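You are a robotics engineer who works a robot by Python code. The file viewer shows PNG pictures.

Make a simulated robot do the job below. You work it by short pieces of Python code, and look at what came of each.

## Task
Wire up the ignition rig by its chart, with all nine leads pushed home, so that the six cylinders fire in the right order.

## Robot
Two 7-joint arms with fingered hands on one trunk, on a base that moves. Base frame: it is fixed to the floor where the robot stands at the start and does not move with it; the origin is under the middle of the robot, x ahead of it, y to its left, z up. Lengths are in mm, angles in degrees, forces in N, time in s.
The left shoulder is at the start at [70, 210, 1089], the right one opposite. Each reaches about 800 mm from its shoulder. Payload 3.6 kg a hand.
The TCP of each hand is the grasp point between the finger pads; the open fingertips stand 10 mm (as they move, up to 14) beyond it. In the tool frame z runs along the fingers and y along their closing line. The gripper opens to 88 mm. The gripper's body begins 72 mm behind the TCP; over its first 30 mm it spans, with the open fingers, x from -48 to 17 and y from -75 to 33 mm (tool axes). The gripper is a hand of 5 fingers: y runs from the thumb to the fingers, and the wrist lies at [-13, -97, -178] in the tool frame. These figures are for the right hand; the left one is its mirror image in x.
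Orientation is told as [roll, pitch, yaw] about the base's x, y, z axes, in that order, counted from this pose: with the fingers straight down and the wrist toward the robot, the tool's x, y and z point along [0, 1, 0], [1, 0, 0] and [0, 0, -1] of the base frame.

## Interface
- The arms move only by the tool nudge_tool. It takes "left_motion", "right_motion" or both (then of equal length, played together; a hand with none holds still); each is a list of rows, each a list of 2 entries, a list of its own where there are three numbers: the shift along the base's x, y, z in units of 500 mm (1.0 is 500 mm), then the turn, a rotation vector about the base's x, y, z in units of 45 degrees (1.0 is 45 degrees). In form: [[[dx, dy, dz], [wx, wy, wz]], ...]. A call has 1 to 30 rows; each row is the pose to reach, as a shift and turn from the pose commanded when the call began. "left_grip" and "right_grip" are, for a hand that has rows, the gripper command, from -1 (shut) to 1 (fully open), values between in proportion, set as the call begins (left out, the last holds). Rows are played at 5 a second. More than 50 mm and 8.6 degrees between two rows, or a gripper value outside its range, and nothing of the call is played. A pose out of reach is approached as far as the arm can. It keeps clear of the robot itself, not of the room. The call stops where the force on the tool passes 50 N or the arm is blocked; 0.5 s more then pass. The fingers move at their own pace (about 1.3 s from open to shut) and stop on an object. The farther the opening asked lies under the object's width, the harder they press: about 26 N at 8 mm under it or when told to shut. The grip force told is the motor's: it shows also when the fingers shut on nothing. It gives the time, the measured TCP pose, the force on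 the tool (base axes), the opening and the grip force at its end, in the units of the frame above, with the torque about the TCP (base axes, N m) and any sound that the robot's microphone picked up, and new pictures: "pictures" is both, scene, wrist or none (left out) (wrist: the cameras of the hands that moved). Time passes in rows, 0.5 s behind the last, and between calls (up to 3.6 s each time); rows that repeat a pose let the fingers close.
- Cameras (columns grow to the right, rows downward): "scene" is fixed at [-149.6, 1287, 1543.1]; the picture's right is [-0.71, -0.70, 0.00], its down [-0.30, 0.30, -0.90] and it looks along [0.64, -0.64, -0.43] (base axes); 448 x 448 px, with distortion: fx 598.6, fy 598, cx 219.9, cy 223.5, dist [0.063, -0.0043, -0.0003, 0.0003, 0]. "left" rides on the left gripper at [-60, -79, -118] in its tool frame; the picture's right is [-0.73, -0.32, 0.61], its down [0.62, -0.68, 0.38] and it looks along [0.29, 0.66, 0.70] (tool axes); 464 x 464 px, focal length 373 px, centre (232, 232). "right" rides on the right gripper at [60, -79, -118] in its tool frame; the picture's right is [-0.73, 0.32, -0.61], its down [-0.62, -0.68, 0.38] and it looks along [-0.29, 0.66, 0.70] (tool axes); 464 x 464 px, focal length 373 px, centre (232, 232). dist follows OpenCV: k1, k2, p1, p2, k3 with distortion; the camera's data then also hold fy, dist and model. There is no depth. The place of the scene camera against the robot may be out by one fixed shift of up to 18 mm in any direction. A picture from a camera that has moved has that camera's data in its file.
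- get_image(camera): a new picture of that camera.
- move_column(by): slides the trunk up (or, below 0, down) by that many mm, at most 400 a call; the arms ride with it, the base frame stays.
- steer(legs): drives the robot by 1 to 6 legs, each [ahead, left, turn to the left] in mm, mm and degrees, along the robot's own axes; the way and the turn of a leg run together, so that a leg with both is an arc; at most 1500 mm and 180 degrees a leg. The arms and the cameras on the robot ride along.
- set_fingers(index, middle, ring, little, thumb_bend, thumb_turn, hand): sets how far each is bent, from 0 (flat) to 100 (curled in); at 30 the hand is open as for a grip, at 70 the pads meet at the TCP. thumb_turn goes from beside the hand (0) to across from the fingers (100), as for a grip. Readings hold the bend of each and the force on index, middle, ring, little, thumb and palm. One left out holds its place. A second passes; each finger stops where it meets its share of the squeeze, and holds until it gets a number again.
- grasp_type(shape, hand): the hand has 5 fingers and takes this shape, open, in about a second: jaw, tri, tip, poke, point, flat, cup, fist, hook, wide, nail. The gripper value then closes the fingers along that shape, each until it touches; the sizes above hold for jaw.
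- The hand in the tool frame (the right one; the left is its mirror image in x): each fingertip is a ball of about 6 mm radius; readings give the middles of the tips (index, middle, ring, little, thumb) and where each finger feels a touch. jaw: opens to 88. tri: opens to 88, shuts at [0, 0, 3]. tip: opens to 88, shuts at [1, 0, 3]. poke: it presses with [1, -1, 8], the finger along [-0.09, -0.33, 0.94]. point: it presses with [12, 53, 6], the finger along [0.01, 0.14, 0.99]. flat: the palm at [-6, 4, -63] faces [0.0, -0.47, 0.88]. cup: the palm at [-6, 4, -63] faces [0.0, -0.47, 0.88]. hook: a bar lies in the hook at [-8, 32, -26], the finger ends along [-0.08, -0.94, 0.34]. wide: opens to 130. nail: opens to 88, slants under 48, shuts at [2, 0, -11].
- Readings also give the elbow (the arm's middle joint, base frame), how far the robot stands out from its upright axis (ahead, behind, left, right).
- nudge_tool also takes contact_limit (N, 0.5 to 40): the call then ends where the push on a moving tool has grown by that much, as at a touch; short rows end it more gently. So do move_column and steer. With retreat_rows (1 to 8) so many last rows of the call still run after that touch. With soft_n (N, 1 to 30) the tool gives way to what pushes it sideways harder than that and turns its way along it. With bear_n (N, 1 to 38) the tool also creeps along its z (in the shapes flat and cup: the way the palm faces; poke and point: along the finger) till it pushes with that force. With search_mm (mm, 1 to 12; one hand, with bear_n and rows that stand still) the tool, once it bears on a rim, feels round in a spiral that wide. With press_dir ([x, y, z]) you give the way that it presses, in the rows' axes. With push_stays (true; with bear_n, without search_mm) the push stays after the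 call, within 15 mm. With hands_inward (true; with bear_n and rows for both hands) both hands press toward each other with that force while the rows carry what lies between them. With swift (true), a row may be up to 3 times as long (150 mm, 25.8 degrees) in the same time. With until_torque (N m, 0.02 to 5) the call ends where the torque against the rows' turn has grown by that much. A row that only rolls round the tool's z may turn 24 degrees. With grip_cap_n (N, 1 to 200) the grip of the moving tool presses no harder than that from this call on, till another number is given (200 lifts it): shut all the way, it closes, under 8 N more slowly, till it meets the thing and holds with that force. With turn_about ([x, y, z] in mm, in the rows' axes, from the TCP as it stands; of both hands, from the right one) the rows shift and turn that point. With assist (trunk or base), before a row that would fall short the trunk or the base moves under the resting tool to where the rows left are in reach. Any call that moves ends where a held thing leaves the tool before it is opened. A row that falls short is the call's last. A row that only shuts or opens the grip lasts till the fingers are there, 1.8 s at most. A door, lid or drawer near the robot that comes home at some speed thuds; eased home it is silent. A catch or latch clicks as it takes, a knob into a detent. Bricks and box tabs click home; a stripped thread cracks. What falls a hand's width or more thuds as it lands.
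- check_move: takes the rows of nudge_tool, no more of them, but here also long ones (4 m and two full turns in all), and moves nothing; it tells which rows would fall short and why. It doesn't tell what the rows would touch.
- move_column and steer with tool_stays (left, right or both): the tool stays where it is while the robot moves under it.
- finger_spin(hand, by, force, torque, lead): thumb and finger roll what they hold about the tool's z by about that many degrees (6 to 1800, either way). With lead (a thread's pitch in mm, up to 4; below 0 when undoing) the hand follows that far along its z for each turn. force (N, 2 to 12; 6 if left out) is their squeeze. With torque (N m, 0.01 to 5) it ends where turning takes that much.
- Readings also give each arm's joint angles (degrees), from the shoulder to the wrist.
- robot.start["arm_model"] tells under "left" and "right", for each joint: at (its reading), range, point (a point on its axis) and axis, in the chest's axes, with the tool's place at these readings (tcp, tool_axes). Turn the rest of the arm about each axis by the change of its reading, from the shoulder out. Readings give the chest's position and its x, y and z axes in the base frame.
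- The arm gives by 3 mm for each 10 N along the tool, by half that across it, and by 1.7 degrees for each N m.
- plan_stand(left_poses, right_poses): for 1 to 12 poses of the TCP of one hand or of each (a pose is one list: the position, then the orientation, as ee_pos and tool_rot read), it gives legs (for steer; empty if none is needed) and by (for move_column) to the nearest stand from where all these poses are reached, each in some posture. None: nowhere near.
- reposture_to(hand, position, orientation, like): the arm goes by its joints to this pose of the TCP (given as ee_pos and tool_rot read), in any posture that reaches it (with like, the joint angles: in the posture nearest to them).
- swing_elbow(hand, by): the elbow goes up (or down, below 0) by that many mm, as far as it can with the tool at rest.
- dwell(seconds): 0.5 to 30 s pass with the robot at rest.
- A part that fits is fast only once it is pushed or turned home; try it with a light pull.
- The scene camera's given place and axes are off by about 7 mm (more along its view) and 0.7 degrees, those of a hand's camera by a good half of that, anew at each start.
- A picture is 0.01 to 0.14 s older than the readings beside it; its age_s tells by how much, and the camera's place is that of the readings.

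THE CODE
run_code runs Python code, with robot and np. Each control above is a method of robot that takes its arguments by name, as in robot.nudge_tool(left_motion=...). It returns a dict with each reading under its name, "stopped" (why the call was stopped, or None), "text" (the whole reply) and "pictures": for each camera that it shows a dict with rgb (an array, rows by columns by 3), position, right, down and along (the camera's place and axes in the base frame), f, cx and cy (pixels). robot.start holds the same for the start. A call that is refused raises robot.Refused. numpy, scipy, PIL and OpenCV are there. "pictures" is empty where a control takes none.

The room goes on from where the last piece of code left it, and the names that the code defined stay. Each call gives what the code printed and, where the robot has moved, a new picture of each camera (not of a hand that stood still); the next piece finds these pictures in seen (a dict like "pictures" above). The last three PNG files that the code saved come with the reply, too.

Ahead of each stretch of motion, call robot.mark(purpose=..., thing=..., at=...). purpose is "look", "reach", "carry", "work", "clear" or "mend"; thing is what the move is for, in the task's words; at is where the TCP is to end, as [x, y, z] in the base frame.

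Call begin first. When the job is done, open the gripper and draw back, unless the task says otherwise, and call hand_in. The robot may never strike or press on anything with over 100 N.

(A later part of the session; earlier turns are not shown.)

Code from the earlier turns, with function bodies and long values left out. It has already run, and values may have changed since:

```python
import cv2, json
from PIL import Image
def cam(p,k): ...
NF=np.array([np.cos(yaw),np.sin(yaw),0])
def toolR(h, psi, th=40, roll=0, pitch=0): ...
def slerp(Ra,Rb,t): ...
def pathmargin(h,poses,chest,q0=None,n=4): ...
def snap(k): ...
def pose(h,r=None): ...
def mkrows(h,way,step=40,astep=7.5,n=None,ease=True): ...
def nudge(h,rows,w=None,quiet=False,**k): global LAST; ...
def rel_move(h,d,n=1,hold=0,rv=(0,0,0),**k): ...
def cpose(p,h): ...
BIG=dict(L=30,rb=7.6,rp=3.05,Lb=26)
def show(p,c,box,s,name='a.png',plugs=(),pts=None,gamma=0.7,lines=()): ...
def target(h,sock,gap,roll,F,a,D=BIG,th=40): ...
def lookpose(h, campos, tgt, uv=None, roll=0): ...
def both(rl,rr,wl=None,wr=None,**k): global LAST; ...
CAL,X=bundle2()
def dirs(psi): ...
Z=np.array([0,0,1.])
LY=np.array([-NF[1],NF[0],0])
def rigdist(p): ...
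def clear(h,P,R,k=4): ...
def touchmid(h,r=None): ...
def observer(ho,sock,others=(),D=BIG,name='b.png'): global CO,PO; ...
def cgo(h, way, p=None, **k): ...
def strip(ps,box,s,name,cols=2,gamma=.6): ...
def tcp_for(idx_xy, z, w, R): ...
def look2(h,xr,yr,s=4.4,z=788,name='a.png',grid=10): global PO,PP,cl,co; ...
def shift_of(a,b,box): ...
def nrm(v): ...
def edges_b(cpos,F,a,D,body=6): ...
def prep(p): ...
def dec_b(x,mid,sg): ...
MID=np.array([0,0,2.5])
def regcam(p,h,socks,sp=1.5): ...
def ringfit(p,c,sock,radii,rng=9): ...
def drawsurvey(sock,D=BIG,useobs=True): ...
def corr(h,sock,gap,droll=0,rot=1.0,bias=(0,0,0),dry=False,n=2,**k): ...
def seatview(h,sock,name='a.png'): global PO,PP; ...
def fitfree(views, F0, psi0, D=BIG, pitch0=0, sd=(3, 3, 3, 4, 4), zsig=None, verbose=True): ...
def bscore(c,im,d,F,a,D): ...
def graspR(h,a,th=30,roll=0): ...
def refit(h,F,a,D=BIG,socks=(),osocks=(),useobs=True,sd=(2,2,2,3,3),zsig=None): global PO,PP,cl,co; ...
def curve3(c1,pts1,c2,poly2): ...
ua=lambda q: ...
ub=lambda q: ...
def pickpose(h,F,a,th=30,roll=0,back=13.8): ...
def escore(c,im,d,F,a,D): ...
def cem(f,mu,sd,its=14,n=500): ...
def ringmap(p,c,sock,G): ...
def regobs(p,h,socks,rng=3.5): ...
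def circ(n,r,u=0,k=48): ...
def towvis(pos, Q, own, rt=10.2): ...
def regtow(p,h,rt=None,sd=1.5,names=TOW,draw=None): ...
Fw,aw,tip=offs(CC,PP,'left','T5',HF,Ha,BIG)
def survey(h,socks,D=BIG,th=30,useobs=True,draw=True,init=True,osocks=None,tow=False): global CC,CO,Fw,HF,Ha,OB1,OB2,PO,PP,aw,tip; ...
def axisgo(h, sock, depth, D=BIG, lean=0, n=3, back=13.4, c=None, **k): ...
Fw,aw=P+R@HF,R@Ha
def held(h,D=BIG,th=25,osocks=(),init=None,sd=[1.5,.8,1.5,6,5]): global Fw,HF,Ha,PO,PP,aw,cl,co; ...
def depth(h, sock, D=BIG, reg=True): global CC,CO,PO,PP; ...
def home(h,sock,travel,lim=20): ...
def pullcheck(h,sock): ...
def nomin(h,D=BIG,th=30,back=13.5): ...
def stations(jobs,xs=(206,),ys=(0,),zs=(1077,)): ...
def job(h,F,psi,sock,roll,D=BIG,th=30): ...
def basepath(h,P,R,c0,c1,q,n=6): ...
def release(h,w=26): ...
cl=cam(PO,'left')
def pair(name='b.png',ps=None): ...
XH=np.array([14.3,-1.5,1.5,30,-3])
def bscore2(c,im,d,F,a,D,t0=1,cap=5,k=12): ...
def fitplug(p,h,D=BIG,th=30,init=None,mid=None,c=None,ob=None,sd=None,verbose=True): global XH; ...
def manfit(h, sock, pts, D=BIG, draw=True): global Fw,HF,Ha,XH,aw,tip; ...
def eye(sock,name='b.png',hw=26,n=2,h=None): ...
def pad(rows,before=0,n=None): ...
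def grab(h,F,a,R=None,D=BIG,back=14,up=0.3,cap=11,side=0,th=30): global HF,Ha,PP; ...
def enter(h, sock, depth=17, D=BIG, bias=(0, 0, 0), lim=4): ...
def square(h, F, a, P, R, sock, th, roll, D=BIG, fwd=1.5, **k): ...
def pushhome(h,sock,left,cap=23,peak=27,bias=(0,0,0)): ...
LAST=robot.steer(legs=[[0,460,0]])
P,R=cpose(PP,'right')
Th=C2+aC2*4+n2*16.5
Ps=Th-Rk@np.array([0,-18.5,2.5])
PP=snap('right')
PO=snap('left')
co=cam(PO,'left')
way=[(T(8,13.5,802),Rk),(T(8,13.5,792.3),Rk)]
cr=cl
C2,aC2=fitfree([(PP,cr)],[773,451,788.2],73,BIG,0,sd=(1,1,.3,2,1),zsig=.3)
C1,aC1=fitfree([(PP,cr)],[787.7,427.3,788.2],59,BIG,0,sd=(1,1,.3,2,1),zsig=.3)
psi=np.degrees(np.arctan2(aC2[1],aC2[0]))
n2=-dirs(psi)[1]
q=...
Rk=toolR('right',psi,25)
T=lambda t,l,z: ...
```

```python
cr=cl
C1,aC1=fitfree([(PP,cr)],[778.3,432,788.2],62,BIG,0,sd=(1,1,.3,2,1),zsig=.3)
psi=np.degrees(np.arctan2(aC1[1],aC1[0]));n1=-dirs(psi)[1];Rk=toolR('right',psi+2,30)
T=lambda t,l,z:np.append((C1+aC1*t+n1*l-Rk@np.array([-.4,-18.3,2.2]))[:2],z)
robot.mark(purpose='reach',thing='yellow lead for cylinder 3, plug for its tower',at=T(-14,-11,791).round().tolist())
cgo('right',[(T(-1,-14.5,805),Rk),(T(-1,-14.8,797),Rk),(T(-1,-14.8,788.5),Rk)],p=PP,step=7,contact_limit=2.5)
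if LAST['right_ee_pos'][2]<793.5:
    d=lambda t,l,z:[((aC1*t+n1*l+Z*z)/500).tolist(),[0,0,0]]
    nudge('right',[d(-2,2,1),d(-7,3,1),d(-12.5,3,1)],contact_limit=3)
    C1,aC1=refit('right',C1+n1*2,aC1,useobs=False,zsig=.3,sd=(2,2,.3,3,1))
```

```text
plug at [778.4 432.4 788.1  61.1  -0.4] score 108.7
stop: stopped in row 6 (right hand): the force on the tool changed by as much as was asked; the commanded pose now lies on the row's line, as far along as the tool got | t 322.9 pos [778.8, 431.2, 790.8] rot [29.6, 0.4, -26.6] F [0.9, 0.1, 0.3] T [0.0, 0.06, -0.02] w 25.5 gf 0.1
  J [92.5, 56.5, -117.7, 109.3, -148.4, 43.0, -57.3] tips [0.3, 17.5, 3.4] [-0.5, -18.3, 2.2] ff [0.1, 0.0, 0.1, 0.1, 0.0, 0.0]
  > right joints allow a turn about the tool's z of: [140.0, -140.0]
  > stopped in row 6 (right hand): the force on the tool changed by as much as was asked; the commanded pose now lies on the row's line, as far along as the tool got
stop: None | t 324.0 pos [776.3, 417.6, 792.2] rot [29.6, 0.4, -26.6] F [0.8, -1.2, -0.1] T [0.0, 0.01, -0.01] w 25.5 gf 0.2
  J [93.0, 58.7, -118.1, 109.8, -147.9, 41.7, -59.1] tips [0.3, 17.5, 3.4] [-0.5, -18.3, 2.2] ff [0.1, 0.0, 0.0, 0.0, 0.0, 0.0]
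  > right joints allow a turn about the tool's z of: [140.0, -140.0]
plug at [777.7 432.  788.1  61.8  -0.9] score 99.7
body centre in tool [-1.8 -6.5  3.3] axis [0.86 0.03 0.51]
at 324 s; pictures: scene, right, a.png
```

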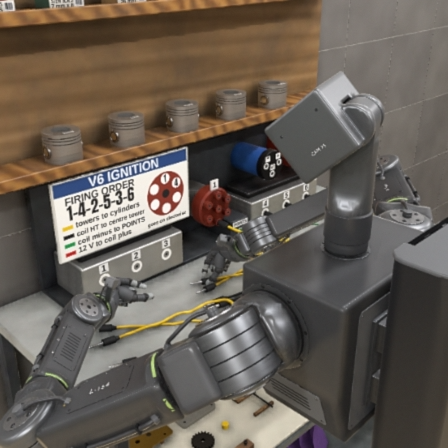

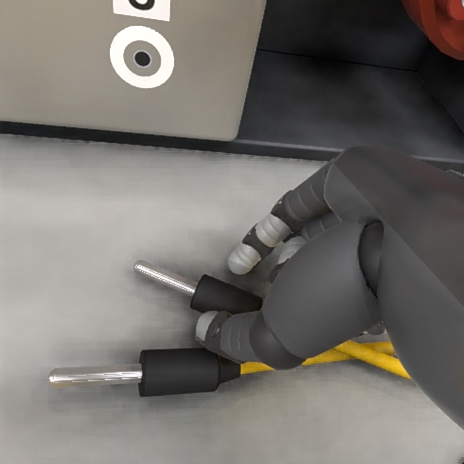

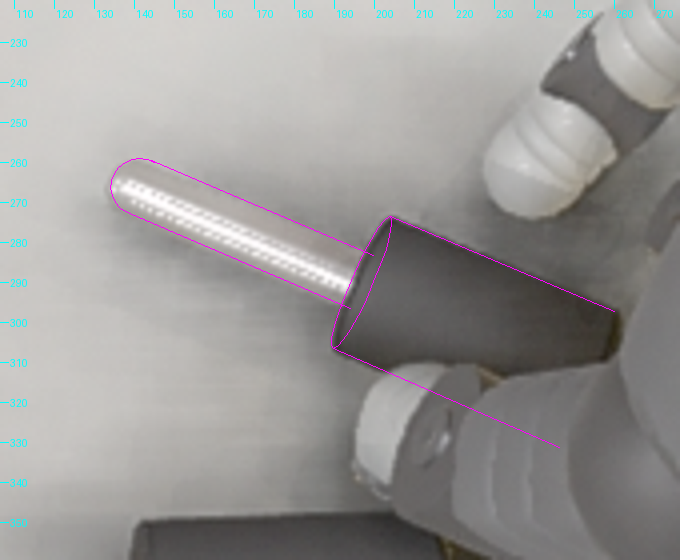

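```python
rel_move('right',-aC1*1.6-n1*2.5-Z*0.6,n=2,hold=3,w=0,grip_cap_n=11)
PP=snap('right');HF,Ha=fitplug(PP,'right',BIG,th=30,init=[14,-.6,0,30,0],sd=[1.5,.8,1.5,3,4])
P,R=pose('right');ch=np.array(LAST['chest position'])
for roll in(0,10,20,30):
    Pt,Rt=target('right','T3',13,roll,HF,Ha,BIG,30);print(roll,Pt.round(),clear('right',Pt+NF*46,Rt,3),clear('right',Pt,Rt,2),[round(m[0]) for m in pathmargin('right',[(P,R),(Pt,Rt),(Pt+NF*46,Rt)],ch,LAST['right_joint angles'])])
PO=snap('left');co=cam(PO,'left');show(PO,co,(300,100,464,330),4,'a.png',pts=[X['T3'],X['T3']-NF*45,X['S3']])
```

```text
stop: None | t 325.6 pos [774.8, 417.4, 789.9] rot [29.6, 0.4, -26.6] F [-0.3, 0.4, -0.4] T [0.02, 0.02, 0.01] w 13.1 gf 10.6
  J [92.8, 59.2, -118.1, 110.4, -148.4, 42.0, -58.8] tips [0.7, 10.6, 3.4] [0.9, -10.7, 2.4] ff [9.4, 0.0, 0.0, 0.0, 9.4, 0.0]
  > right_touch: [[1.4, 6.7, 3.3], -, -, -, [0.3, -7.2, 1.8]]
  > right joints allow a turn about the tool's z of: [140.0, -130.0]
plug fit [behind,dy,dn,tilt,yaw] [14.4 -1.7  1.3 28.3  0.5] score [96.4]
0 [814. 312. 890.] [(9, 'pip1', 'tow'), (19, 'cam', 'chart'), (20, 'k1', 'tow')] [(31, 'pip2', 'plugT5'), (36, 'pip1', 'plugT5')] [18, 1, 3]
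10 [814. 312. 890.] [(9, 'pip1', 'tow'), (18, 'pip2', 'plugT5'), (19, 'cam', 'chart')] [(26, 'pip2', 'plugT5'), (30, 'pip1', 'plugT5')] [18, 4, 6]
20 [814. 311. 889.] [(9, 'pip1', 'tow'), (12, 'pip2', 'plugT5'), (16, 'pip3', 'plugT5')] [(21, 'pip2', 'plugT5'), (23, 'pip1', 'plugT5')] [18, 7, 10]
30 [814. 311. 889.] [(6, 'pip2', 'plugT5'), (9, 'pip1', 'tow'), (10, 'pip3', 'plugT5')] [(15, 'pip2', 'plugT5'), (17, 'pip1', 'plugT5')] [18, 10, 13]
at 326 s; pictures: scene, right, a.png
```

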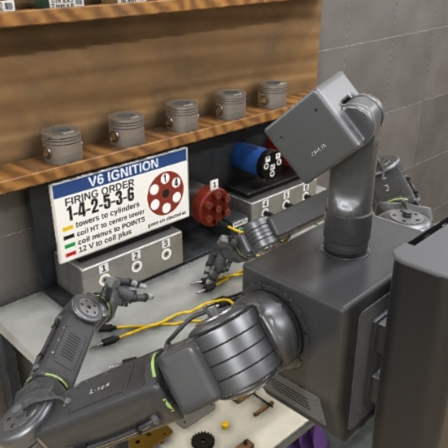

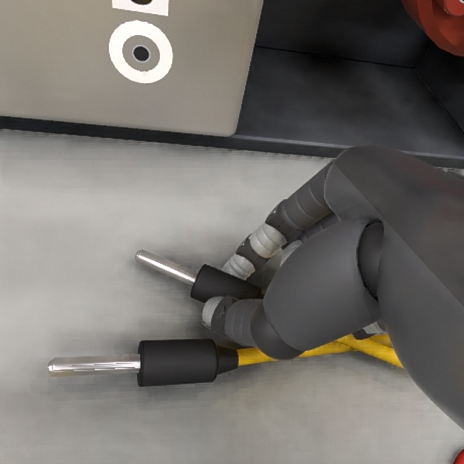

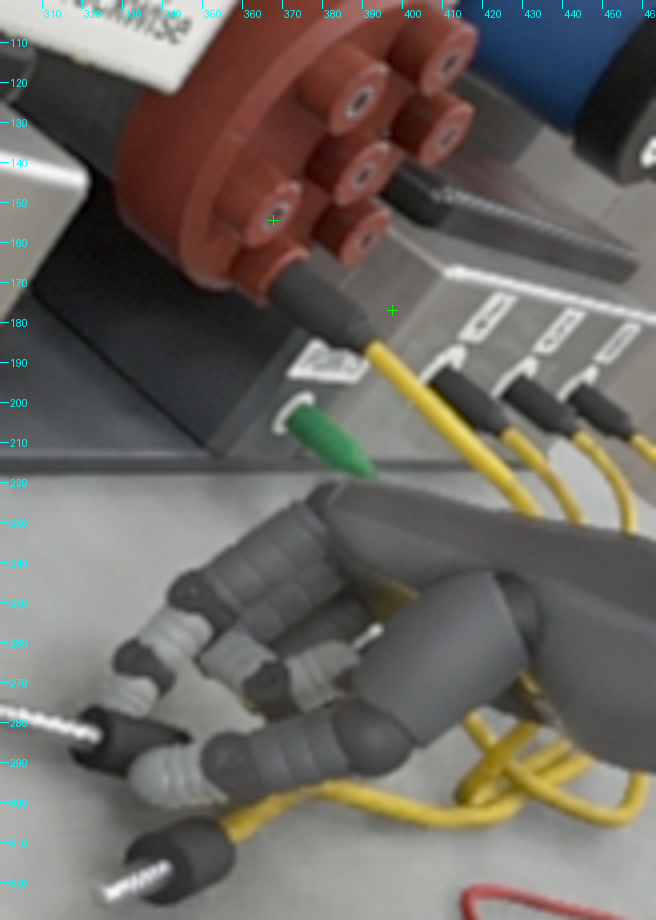

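```python
Pt,Rt=target('right','T3',13,22,HF,Ha,BIG,30)
way=[(P+[0,0,12],R),(P+[6,-3,50],slerp(R,Rt,.15)),(np.array([790,360,893.]),slerp(R,Rt,.7)),(Pt-NF*10+[0,5,3],slerp(R,Rt,.97)),(Pt,Rt)]
PoL,RoL=lookpose('left',np.array([705,625,975.]),[850,330,872],roll=15);print(PoL.round(),clear('left',PoL,RoL,2))
off=pose('right')[0]-cpose(PP,'right')[0]
rr=mkrows('right',[(p+off,r) for p,r in way],step=28,astep=7);rl=pad(mkrows('left',[(PoL,RoL)],n=len(rr)-4),4)
t=robot.check_move(left_motion=rl,right_motion=rr)['text'];print(t[:200])
if 'fall short' not in t:
    robot.mark(purpose='carry',thing='yellow lead for cylinder 3, plug to its tower',at=Pt.round().tolist())
    both(rl,rr)
    TS=['T3','T6','TC','T2','T4','T1'];survey('right',TS,BIG,th=30);pair()
```

```text
[768. 518. 884.] [(60, 'k3', 'bankL'), (62, 'k4', 'bankL')]
every row is in reach
left fingertips at the last pose, as now bent (base frame): [[786.0, 510.0, 885.0], [774.0, 557.0, 892.0], [774.0, 569.0, 881.0], [775.0, 576.0, 874.0], [748.0, 520.0, 883.0]]
ri
stop: None | t 329.5 pos [767.2, 517.0, 885.5] rot [-70.4, -3.6, -12.6] F [-0.3, -0.2, 0.7] T [0.02, 0.02, 0.02] w 28.2 gf 0.1
  J [63.1, 23.9, -78.1, 87.4, 75.6, -12.5, 64.6] tips [-0.2, 19.5, 3.3] [0.0, -19.7, 2.4] ff [0.0, 0.0, 0.1, 0.0, 0.0, 0.0]
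  > right_touch: [[1.5, 7.3, 2.8], -, -, -, [0.7, -8.2, 1.7]]
  > left joints allow a turn about the tool's z of: [0.0, -110.0]
  > right joints allow a turn about the tool's z of: [80.0, -180.0]
stop: None | t 329.5 pos [814.8, 310.8, 888.6] rot [28.4, 21.6, -92.0] F [0.0, 0.1, -0.4] T [0.01, -0.01, -0.05] w 12.2 gf 11.2
  J [108.3, 54.2, -116.1, 95.6, -110.1, 74.0, -28.4] tips [1.7, 10.0, 2.7] [0.9, -10.7, 2.4] ff [10.5, 0.0, 0.0, 0.0, 10.5, 0.0]
  > right_touch: [[1.5, 7.3, 2.8], -, -, -, [0.7, -8.2, 1.7]]
  > left joints allow a turn about the tool's z of: [0.0, -110.0]
  > right joints allow a turn about the tool's z of: [80.0, -180.0]
right T3 [-0.1  0.7] 1.28; T6 [-0.3  1.6] 1.97; TC [-0.7  1.6] 1.54; T2 [-0.7  1.2] 1.07; T4 [-0.8  2.5] 1.69; T1 [0.  2.3] 2.02; cam shift [-0.3 -0.2  1.3] [ 0.01  0.05 -0.  ] res 1.1
left joint shift [ 1.45 -0.5 ] {'T3': np.float64(0.69), 'T6': np.float64(0.87), 'TC': np.float64(0.56), 'T2': np.float64(0.43), 'T4': np.float64(0.67), 'T1': np.float64(0.73)}
plug fit [behind,dy,dn,tilt,yaw] [14.7 -2.1  0.8 22.9 -1.8] score [130.6]
tip rel socket: in -12.3 left -0.4 up 6.3 | axis yaw 0.0 pitch 5.8
plug fit [behind,dy,dn,tilt,yaw] [14.6 -1.4  2.  20.2 -3.3] score [202.0, 202.1, 202.0]
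tip rel socket: in -12.5 left -0.3 up 7.4 | axis yaw 0.4 pitch 8.9
at 330 s; pictures: scene, right, left, a.png, b.png
```

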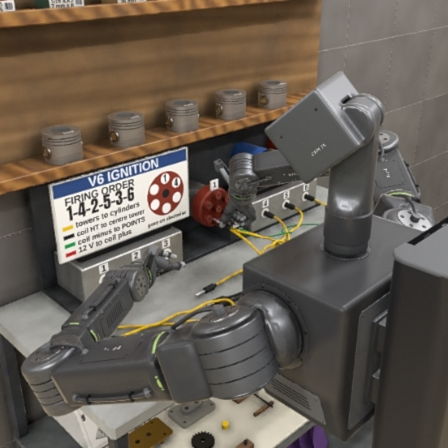

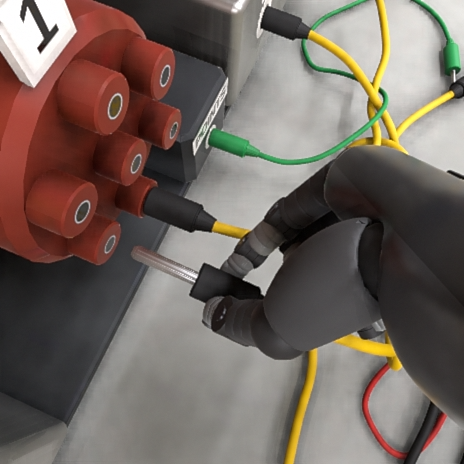

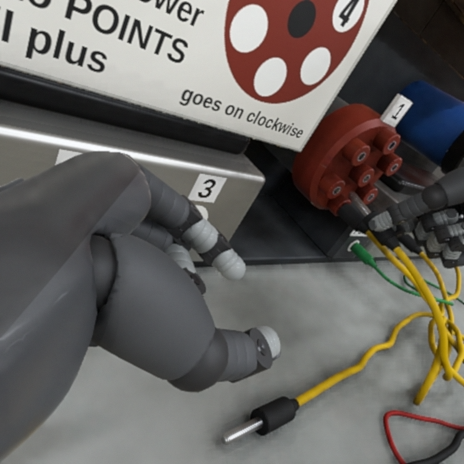

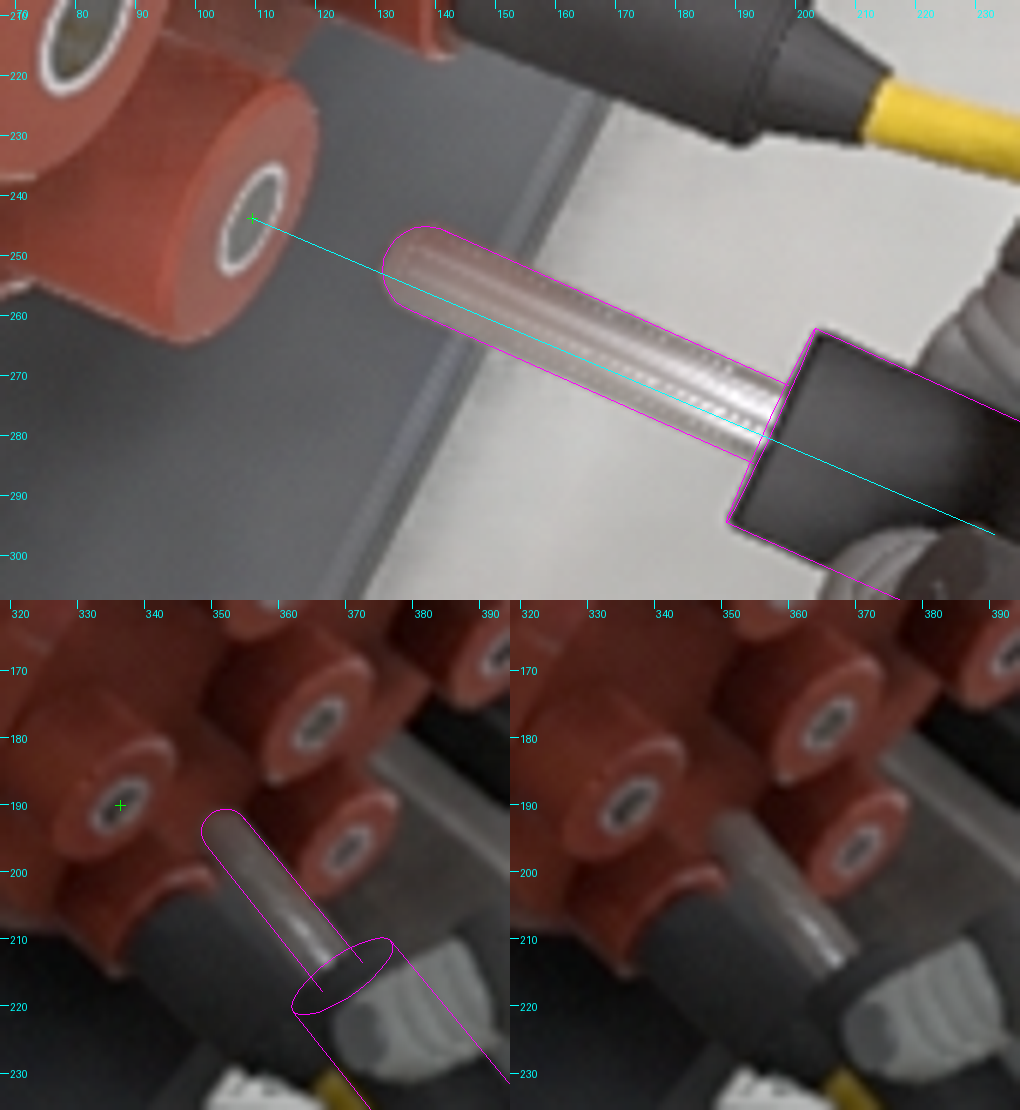

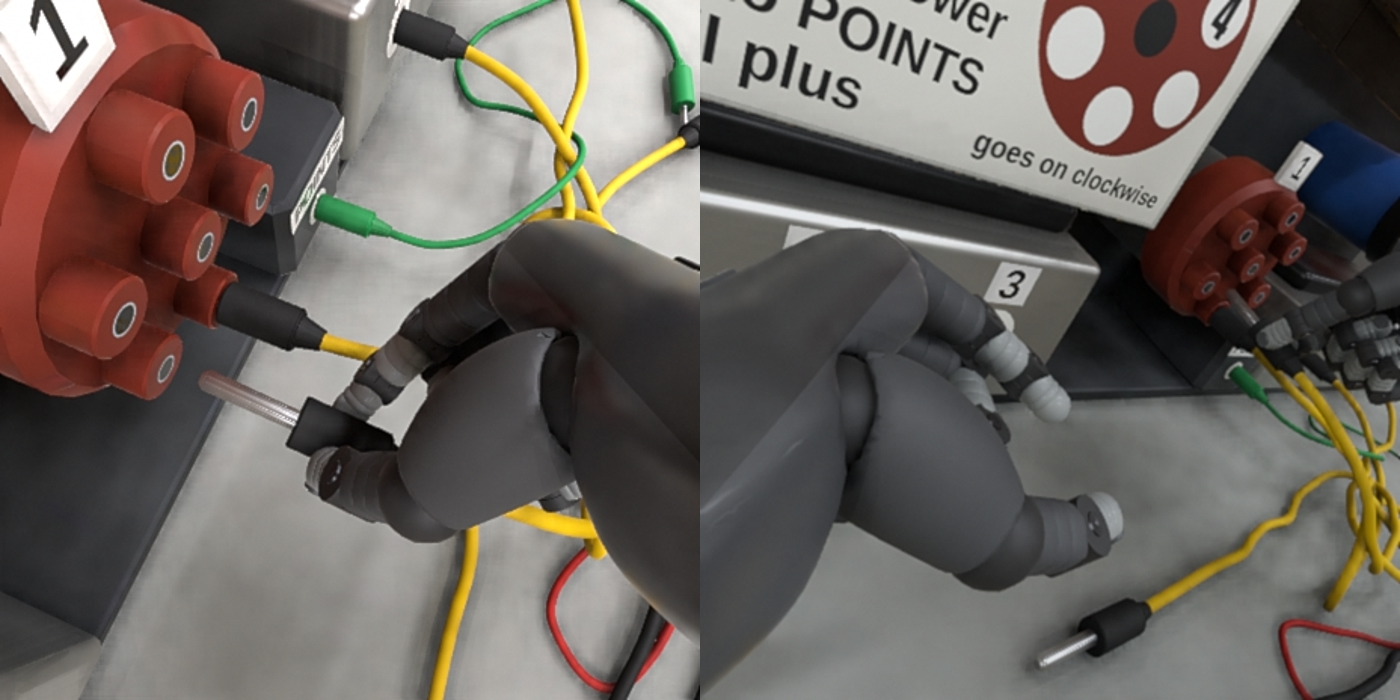

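```python
corr('right','T3',2.5,rot=0)
survey('right',TS,BIG,th=21)
```

```text
shift [10.  -0.1 -7.4] turn [0. 0. 0.]
stop: None | t 332.5 pos [824.1, 311.4, 882.1] rot [28.3, 21.4, -92.0] F [0.0, 0.4, -0.2] T [-0.01, -0.02, 0.02] w 12.8 gf 11.5
  J [106.8, 52.6, -116.0, 92.6, -110.0, 72.6, -29.1] tips [0.4, 10.1, 3.1] [0.9, -12.5, 2.7] ff [9.8, 0.0, 0.0, 0.0, 9.8, 0.0]
  > right_touch: [[1.0, 6.4, 2.9], -, -, -, [1.5, -8.1, 2.7]]
  > right joints allow a turn about the tool's z of: [80.0, -190.0]
right T3 [-4.3 -0.9] 1.07; T6 [-5.7 -0.4] 1.82; TC [-5.1 -0.2] 1.33; T2 [-4.6 -0.4] 0.89; T4 [-5.6  0.8] 1.49; T1 [-5.8  0.3] 1.90; cam shift [-2.  -0.2  1.2] [ 0.04  0.09 -0.06] res 1.2
left joint shift [ 1.65 -0.3 ] {'T3': np.float64(0.76), 'T6': np.float64(0.92), 'TC': np.float64(0.58), 'T2': np.float64(0.43), 'T4': np.float64(0.66), 'T1': np.float64(0.72)}
plug fit [behind,dy,dn,tilt,yaw] [14.9 -2.   1.  15.7  2.3] score [118.4]
tip rel socket: in -2.6 left -4.8 up 2.3 | axis yaw -6.4 pitch 10.8
plug fit [behind,dy,dn,tilt,yaw] [14.1 -2.8 -0.2  0.  -7.5] score [194.3, 191.3, 194.4]
tip rel socket: in -8.2 left -1.5 up 16.6 | axis yaw -2.6 pitch 29.0
at 333 s; pictures: scene, right, a.png
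```

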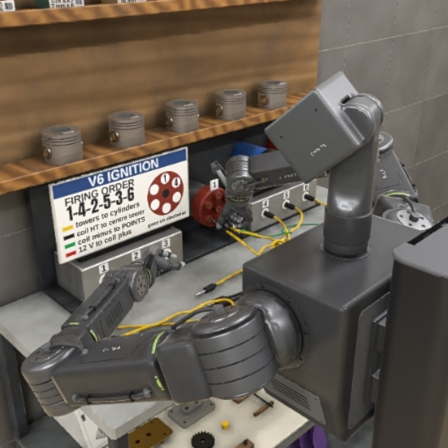

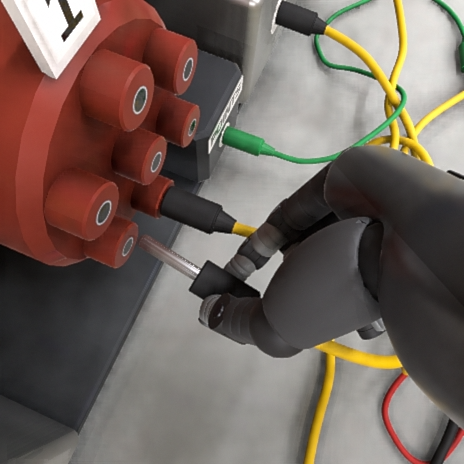

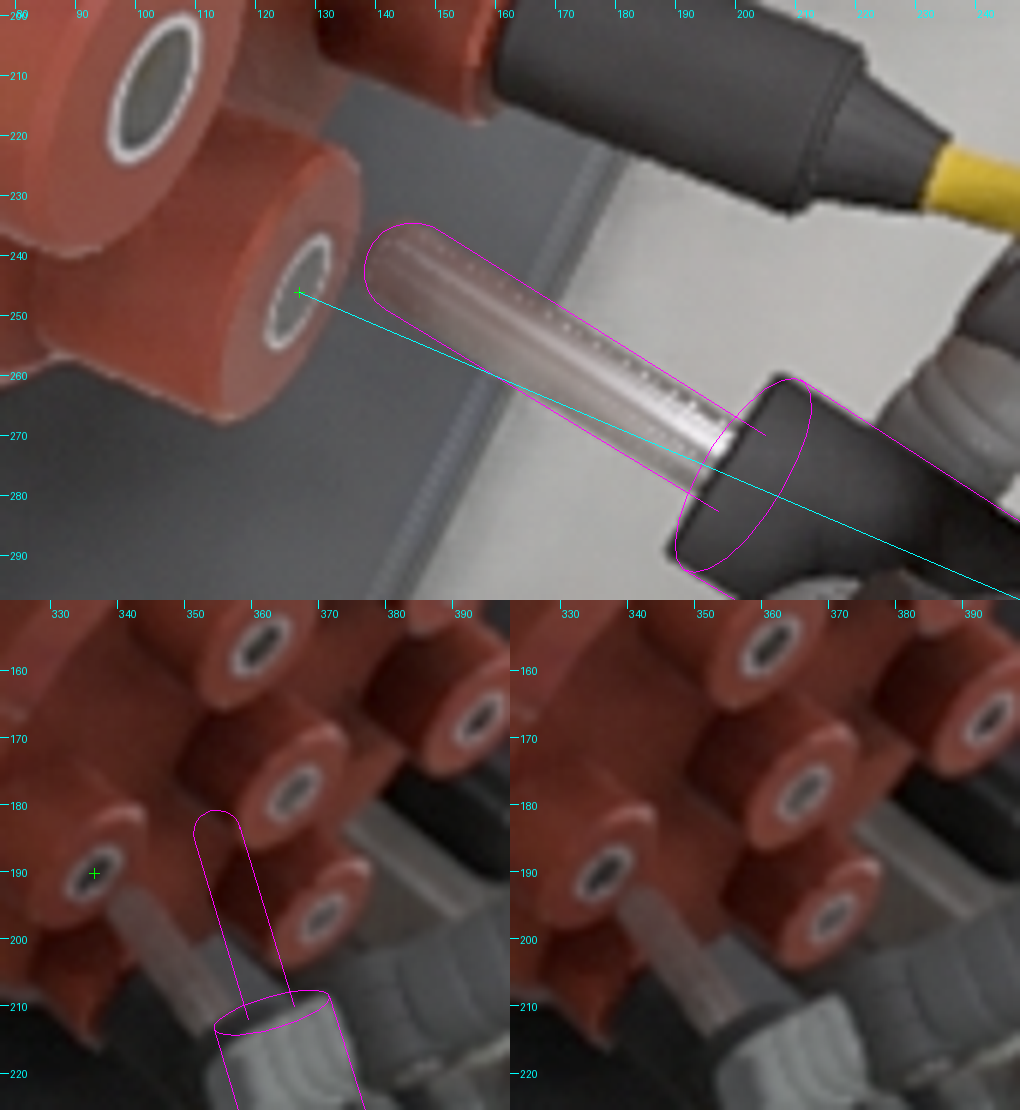

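```python
def pinscore(c,im,d,F,a,D,cap=3.0,k=14):
    v=nrm(F-c.pos);n=nrm(np.cross(a,v));t=np.linspace(3,D['L']-D['rp']*.8,k);s=0
    for sg in(1,-1):
        Q=F[:,None]+a[:,None]*t[None,:,None]+sg*D['rp']*n[:,None];q=c.proj(Q);nn=nrm(c.proj(Q+n[:,None]*.1)-q)*d
        A=(q+nn).astype(np.float32);B_=(q-nn).astype(np.float32)
        g=cv2.remap(im,A[...,0],A[...,1],cv2.INTER_LINEAR)-cv2.remap(im,B_[...,0],B_[...,1],cv2.INTER_LINEAR)
        g=(g[:,1:]+g[:,:-1])/2;s=s+np.log1p(np.minimum(np.linalg.norm(g,axis=-1),cap)/0.4).sum(-1)
    return s
def fitplug(p,h,D=BIG,th=30,init=None,mid=None,c=None,ob=None,sd=None,verbose=True):
    c0=cam(p,h);c=c or c0;P,R=cpose(p,h);T=c.R@c0.R.T;P=c.pos+T@(P-c0.pos);R=T@R;sg=1 if h=='right' else -1
    mid=MID if mid is None else mid;I=prep(p);IO=prep(ob[0]) if ob else None
    def f(x,fine):
        F,a=dec_b(x,mid,sg);F=P+F@R.T;a=a@R.T
        s=escore(c,I[fine],0.9 if fine else 1.5,F,a,D)+.5*bscore2(c,I[fine],0.9 if fine else 1.5,F,a,D,8,4,8)
        if ob: s=s+1.3*pinscore(ob[1],IO[1],0.8 if fine else 1.0,F,a,D)+(.3 if D is BIG else .8)*bscore2(ob[1],IO[1],0.8 if fine else 1.0,F,a,D,1,2.5)
        k=2.2 if ob else 1
        return s-0.5*(((x[:,1]+.7)/(0.7*k))**2+(x[:,2]/(1.3*k))**2+((x[:,3]-th)/(5*k))**2+(x[:,4]/(5*k))**2)
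    res=[cem(f,init if init is not None else [13.5,0,0,th,0],sd or ([2,.7,1.3,5,4] if init is None else [1,.6,1.2,4,5]),n=350) for _ in range(3 if ob else 1)]
    x,s=max(res,key=lambda r:r[1])
    global XH;XH=x
    F,a=dec_b(x[None],mid,sg)
    if verbose: print('plug fit [behind,dy,dn,tilt,yaw]',x.round(1),'score',[round(float(r[1]),1) for r in res])
    return F[0],a[0]
XH=np.array([14.9,-2,1,16,2.3]);manfit('right','T3',[(340.8,194.8),(348,203.4),(355.3,212)],draw=False)
survey('right',TS,BIG,th=18)
```

```text
manual fit [14.7 -2.7  0.1 21.7  6.4] 118.1
tip rel socket: in -2.4 left -5.7 up -2.1 | axis yaw -8.0 pitch 3.7
right T3 [-4.3 -0.9] 1.08; T6 [-5.7 -0.4] 1.84; TC [-5.1 -0.2] 1.35; T2 [-4.6 -0.4] 0.90; T4 [-5.6  0.8] 1.51; T1 [-5.8  0.3] 1.92; cam shift [-2.  -0.2  1.2] [ 0.04  0.09 -0.06] res 1.2
left joint shift [ 1.65 -0.3 ] {'T3': np.float64(0.75), 'T6': np.float64(0.89), 'TC': np.float64(0.55), 'T2': np.float64(0.41), 'T4': np.float64(0.66), 'T1': np.float64(0.7)}
plug fit [behind,dy,dn,tilt,yaw] [14.9 -2.   1.1 15.6  2.2] score [120.0]
tip rel socket: in -2.6 left -4.7 up 2.4 | axis yaw -6.3 pitch 11.0
plug fit [behind,dy,dn,tilt,yaw] [15.  -1.7  1.6 18.7  4.5] score [178.1, 178.2, 177.8]
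tip rel socket: in -2.1 left -5.5 up -1.1 | axis yaw -7.3 pitch 7.2
at 333 s; pictures: a.png
```

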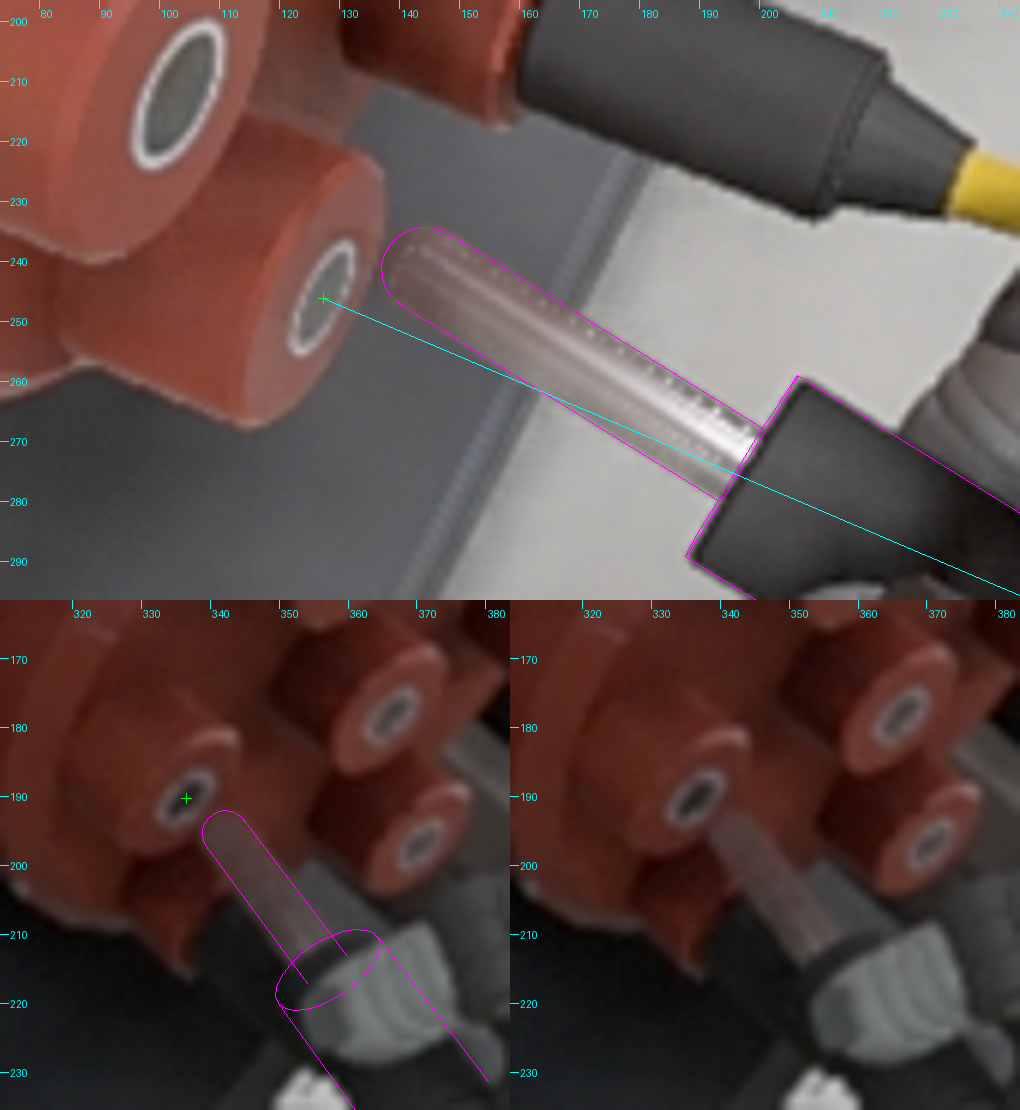

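```python
def off_(sock,D=BIG):
    e=tip-aw*D['rp']*.8-X[sock];return np.hypot(e@LY,e[2])
def tomouth(h,sock,gap=1.8,D=BIG,bias=(0,0,0)):
    e=X[sock]+np.array(bias)-(tip-aw*D['rp']*.8);d=e-NF*(gap+D['rp']*.8);return rel_move(h,d,n=1 if np.linalg.norm(d)<6 else 2)
tomouth('right','T3',bias=(0,0,.3))
survey('right',TS,BIG,th=19);Image.open('a.png').save('b.png')
if off_('T3')<1.6:
    robot.mark(purpose='work',thing='push the yellow plug into tower 3',at=[858,311,888])
    enter('right','T3',18,lim=5)
    F,a,P,R=depth('right','T3',d0=17,sd=2.5)
```

```text
stop: None | t 333.2 pos [824.7, 315.0, 883.4] rot [28.4, 21.6, -92.0] F [-0.1, -0.2, -0.2] T [-0.01, 0.0, -0.04] w 12.8 gf 10.7
  J [106.8, 52.0, -115.8, 92.7, -110.0, 72.9, -28.6] tips [2.3, 9.9, 3.4] [1.6, -12.3, 1.6] ff [9.7, 0.0, 0.0, 0.0, 9.8, 0.0]
  > right_touch: [[2.7, 7.2, 3.1], -, -, -, [1.4, -7.2, 1.9]]
  > right joints allow a turn about the tool's z of: [80.0, -190.0]
right T3 [-1.7  4.1] 0.96; T6 [-2.4  5.9] 1.84; TC [-2.2  5. ] 1.37; T2 [-2.1  4.1] 0.94; T4 [-2.5  6. ] 1.48; T1 [-2.2  6.9] 1.91; cam shift [-0.3 -1.6  1.6] [-0.    0.05 -0.01] res 1.1
left joint shift [ 1.5 -0.3] {'T3': np.float64(0.52), 'T6': np.float64(0.9), 'TC': np.float64(0.55), 'T2': np.float64(0.4), 'T4': np.float64(0.63), 'T1': np.float64(0.76)}
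plug fit [behind,dy,dn,tilt,yaw] [15.  -1.7  1.3 18.3 -2. ] score [126.2]
tip rel socket: in -1.8 left 3.1 up 2.5 | axis yaw -1.5 pitch 10.1
plug fit [behind,dy,dn,tilt,yaw] [15.  -1.5  1.6 18.6 -1.7] score [193.9, 194.1, 193.9]
tip rel socket: in -1.6 left 3.0 up 1.9 | axis yaw -1.6 pitch 9.8
at 333 s; pictures: scene, right, a.png, b.png
```

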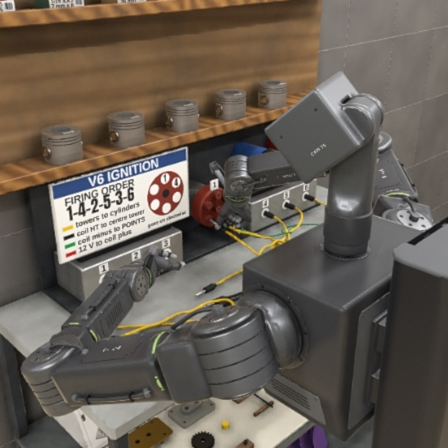

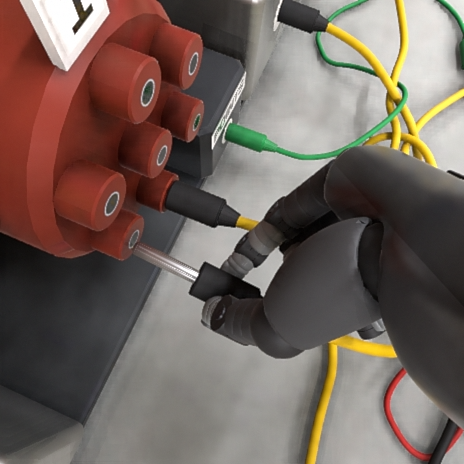

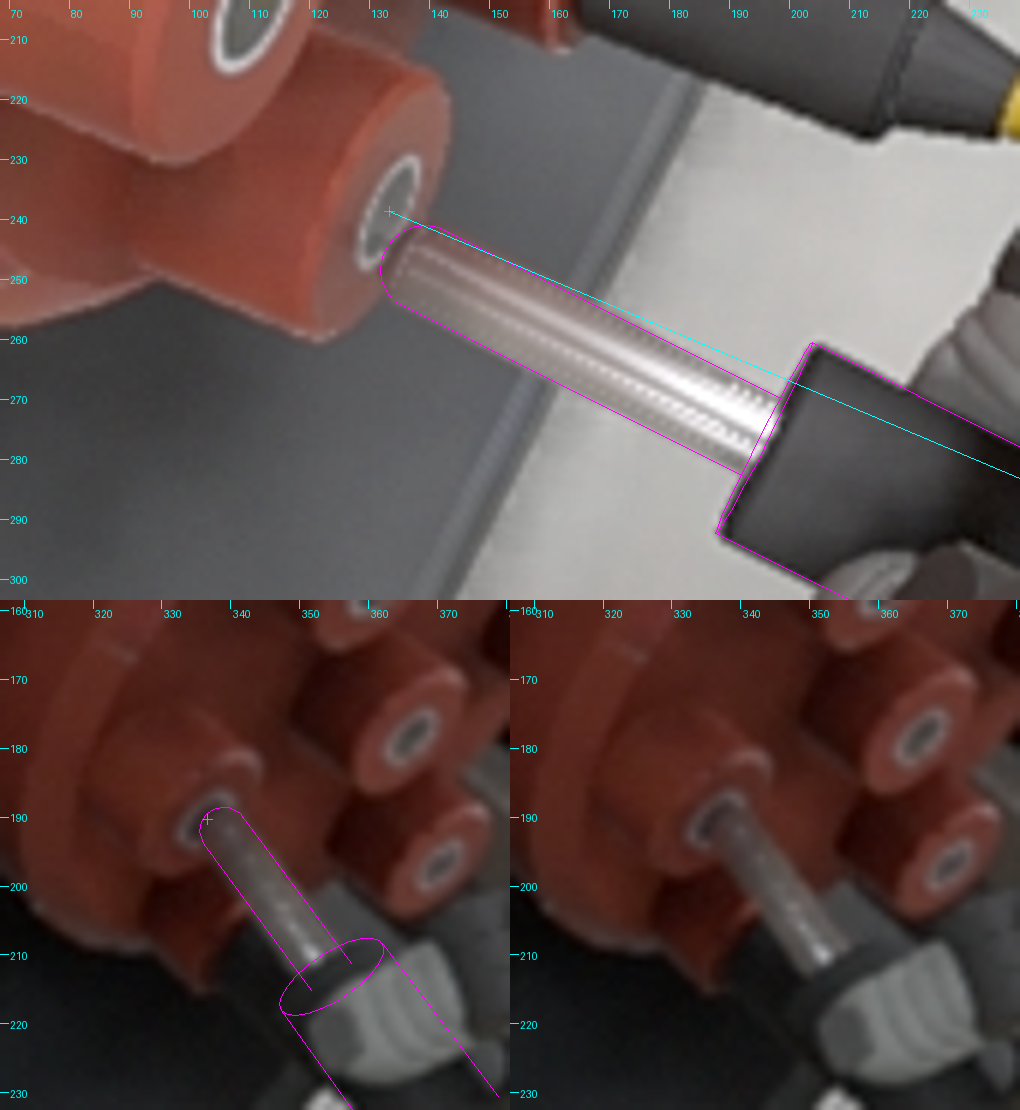

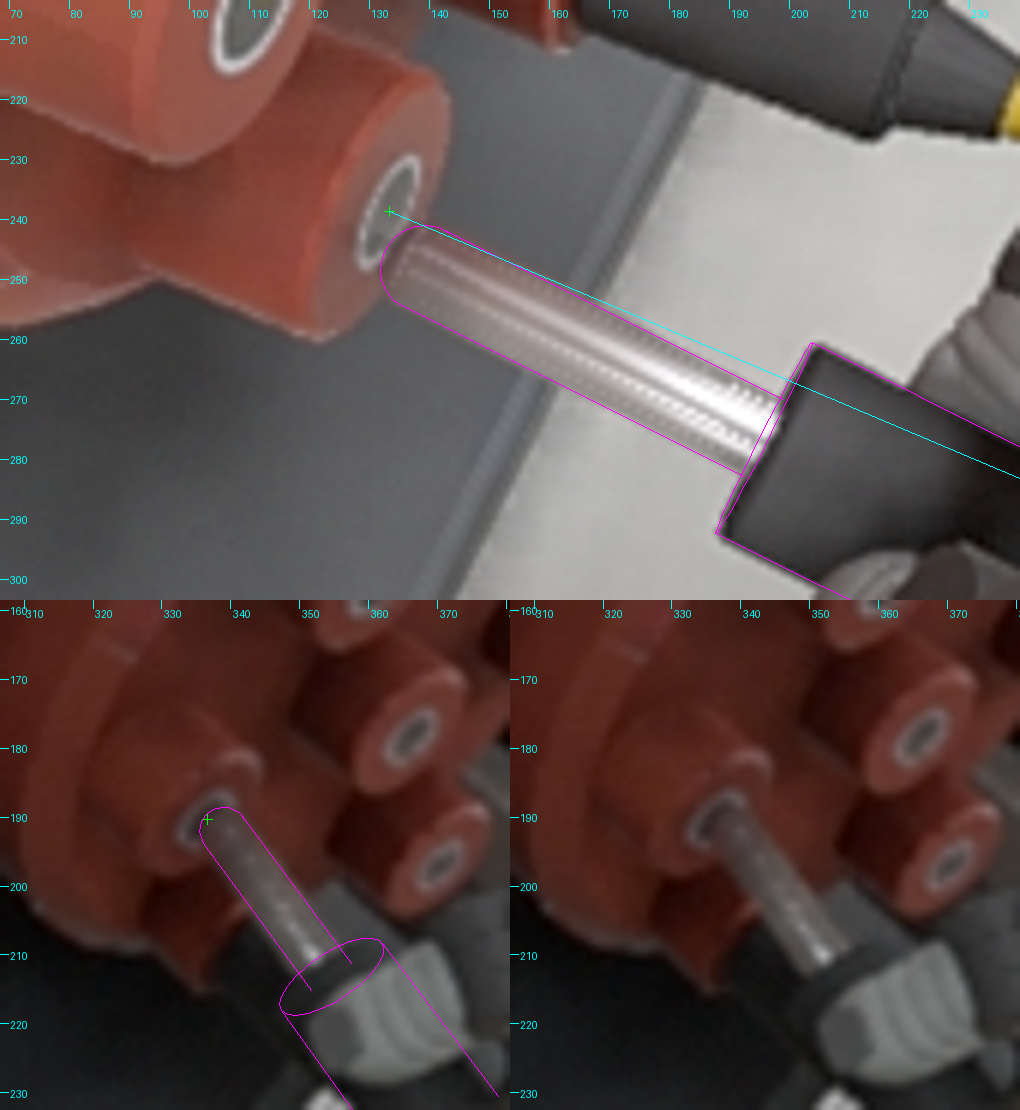

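```python
def tomouth(h,sock,gap=1.8,D=BIG,bias=(0,0,0),g=1.0):
    e=X[sock]+np.array(bias)-(tip-aw*D['rp']*.8);d=(e-NF*(e@NF))*g+NF*(e@NF-gap-D['rp']*.8);return rel_move(h,d,n=1 if np.linalg.norm(d)<6 else 2)
tomouth('right','T3',gap=1.2,g=.6)
survey('right',TS,BIG,th=19);Image.open('a.png').save('b.png')
if off_('T3')<1.6:
    robot.mark(purpose='work',thing='push the yellow plug into tower 3',at=[858,311,888])
    enter('right','T3',18,lim=5)
    F,a,P,R=depth('right','T3',d0=17,sd=2.5)
```

```text
stop: None | t 334.0 pos [826.4, 314.3, 882.1] rot [28.4, 21.6, -92.0] F [0.0, -0.5, 0.3] T [0.01, 0.0, 0.01] w 12.8 gf 10.9
  J [106.8, 52.2, -115.8, 92.5, -110.0, 72.8, -28.9] tips [2.3, 9.9, 3.4] [1.6, -12.3, 1.6] ff [9.7, 0.0, 0.0, 0.0, 9.6, 0.1]
  > right_touch: [[1.5, 6.3, 3.1], -, -, -, [1.5, -7.4, 2.1]]
  > right joints allow a turn about the tool's z of: [80.0, -190.0]
right T3 [-1.   1.8] 0.84; T6 [-1.6  3.5] 1.80; TC [-1.9  3.2] 1.34; T2 [-2.   2.7] 0.92; T4 [-2.4  4.8] 1.45; T1 [-1.7  5.1] 1.90; cam shift [-0.7 -0.6  2.2] [ 0.03  0.05 -0.04] res 1.2
left joint shift [ 1.4  -0.45] {'T3': np.float64(0.53), 'T6': np.float64(0.89), 'TC': np.float64(0.53), 'T2': np.float64(0.41), 'T4': np.float64(0.63), 'T1': np.float64(0.72)}
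plug fit [behind,dy,dn,tilt,yaw] [14.7 -1.6  1.4 16.3 -4.3] score [127.0]
tip rel socket: in -2.1 left 2.5 up 4.2 | axis yaw -0.1 pitch 12.8
plug fit [behind,dy,dn,tilt,yaw] [14.9 -1.6  1.5 18.4 -2.8] score [196.0, 196.0, 196.0]
tip rel socket: in -1.5 left 2.1 up 2.3 | axis yaw -0.6 pitch 10.3
at 334 s; pictures: scene, a.png, b.png
```

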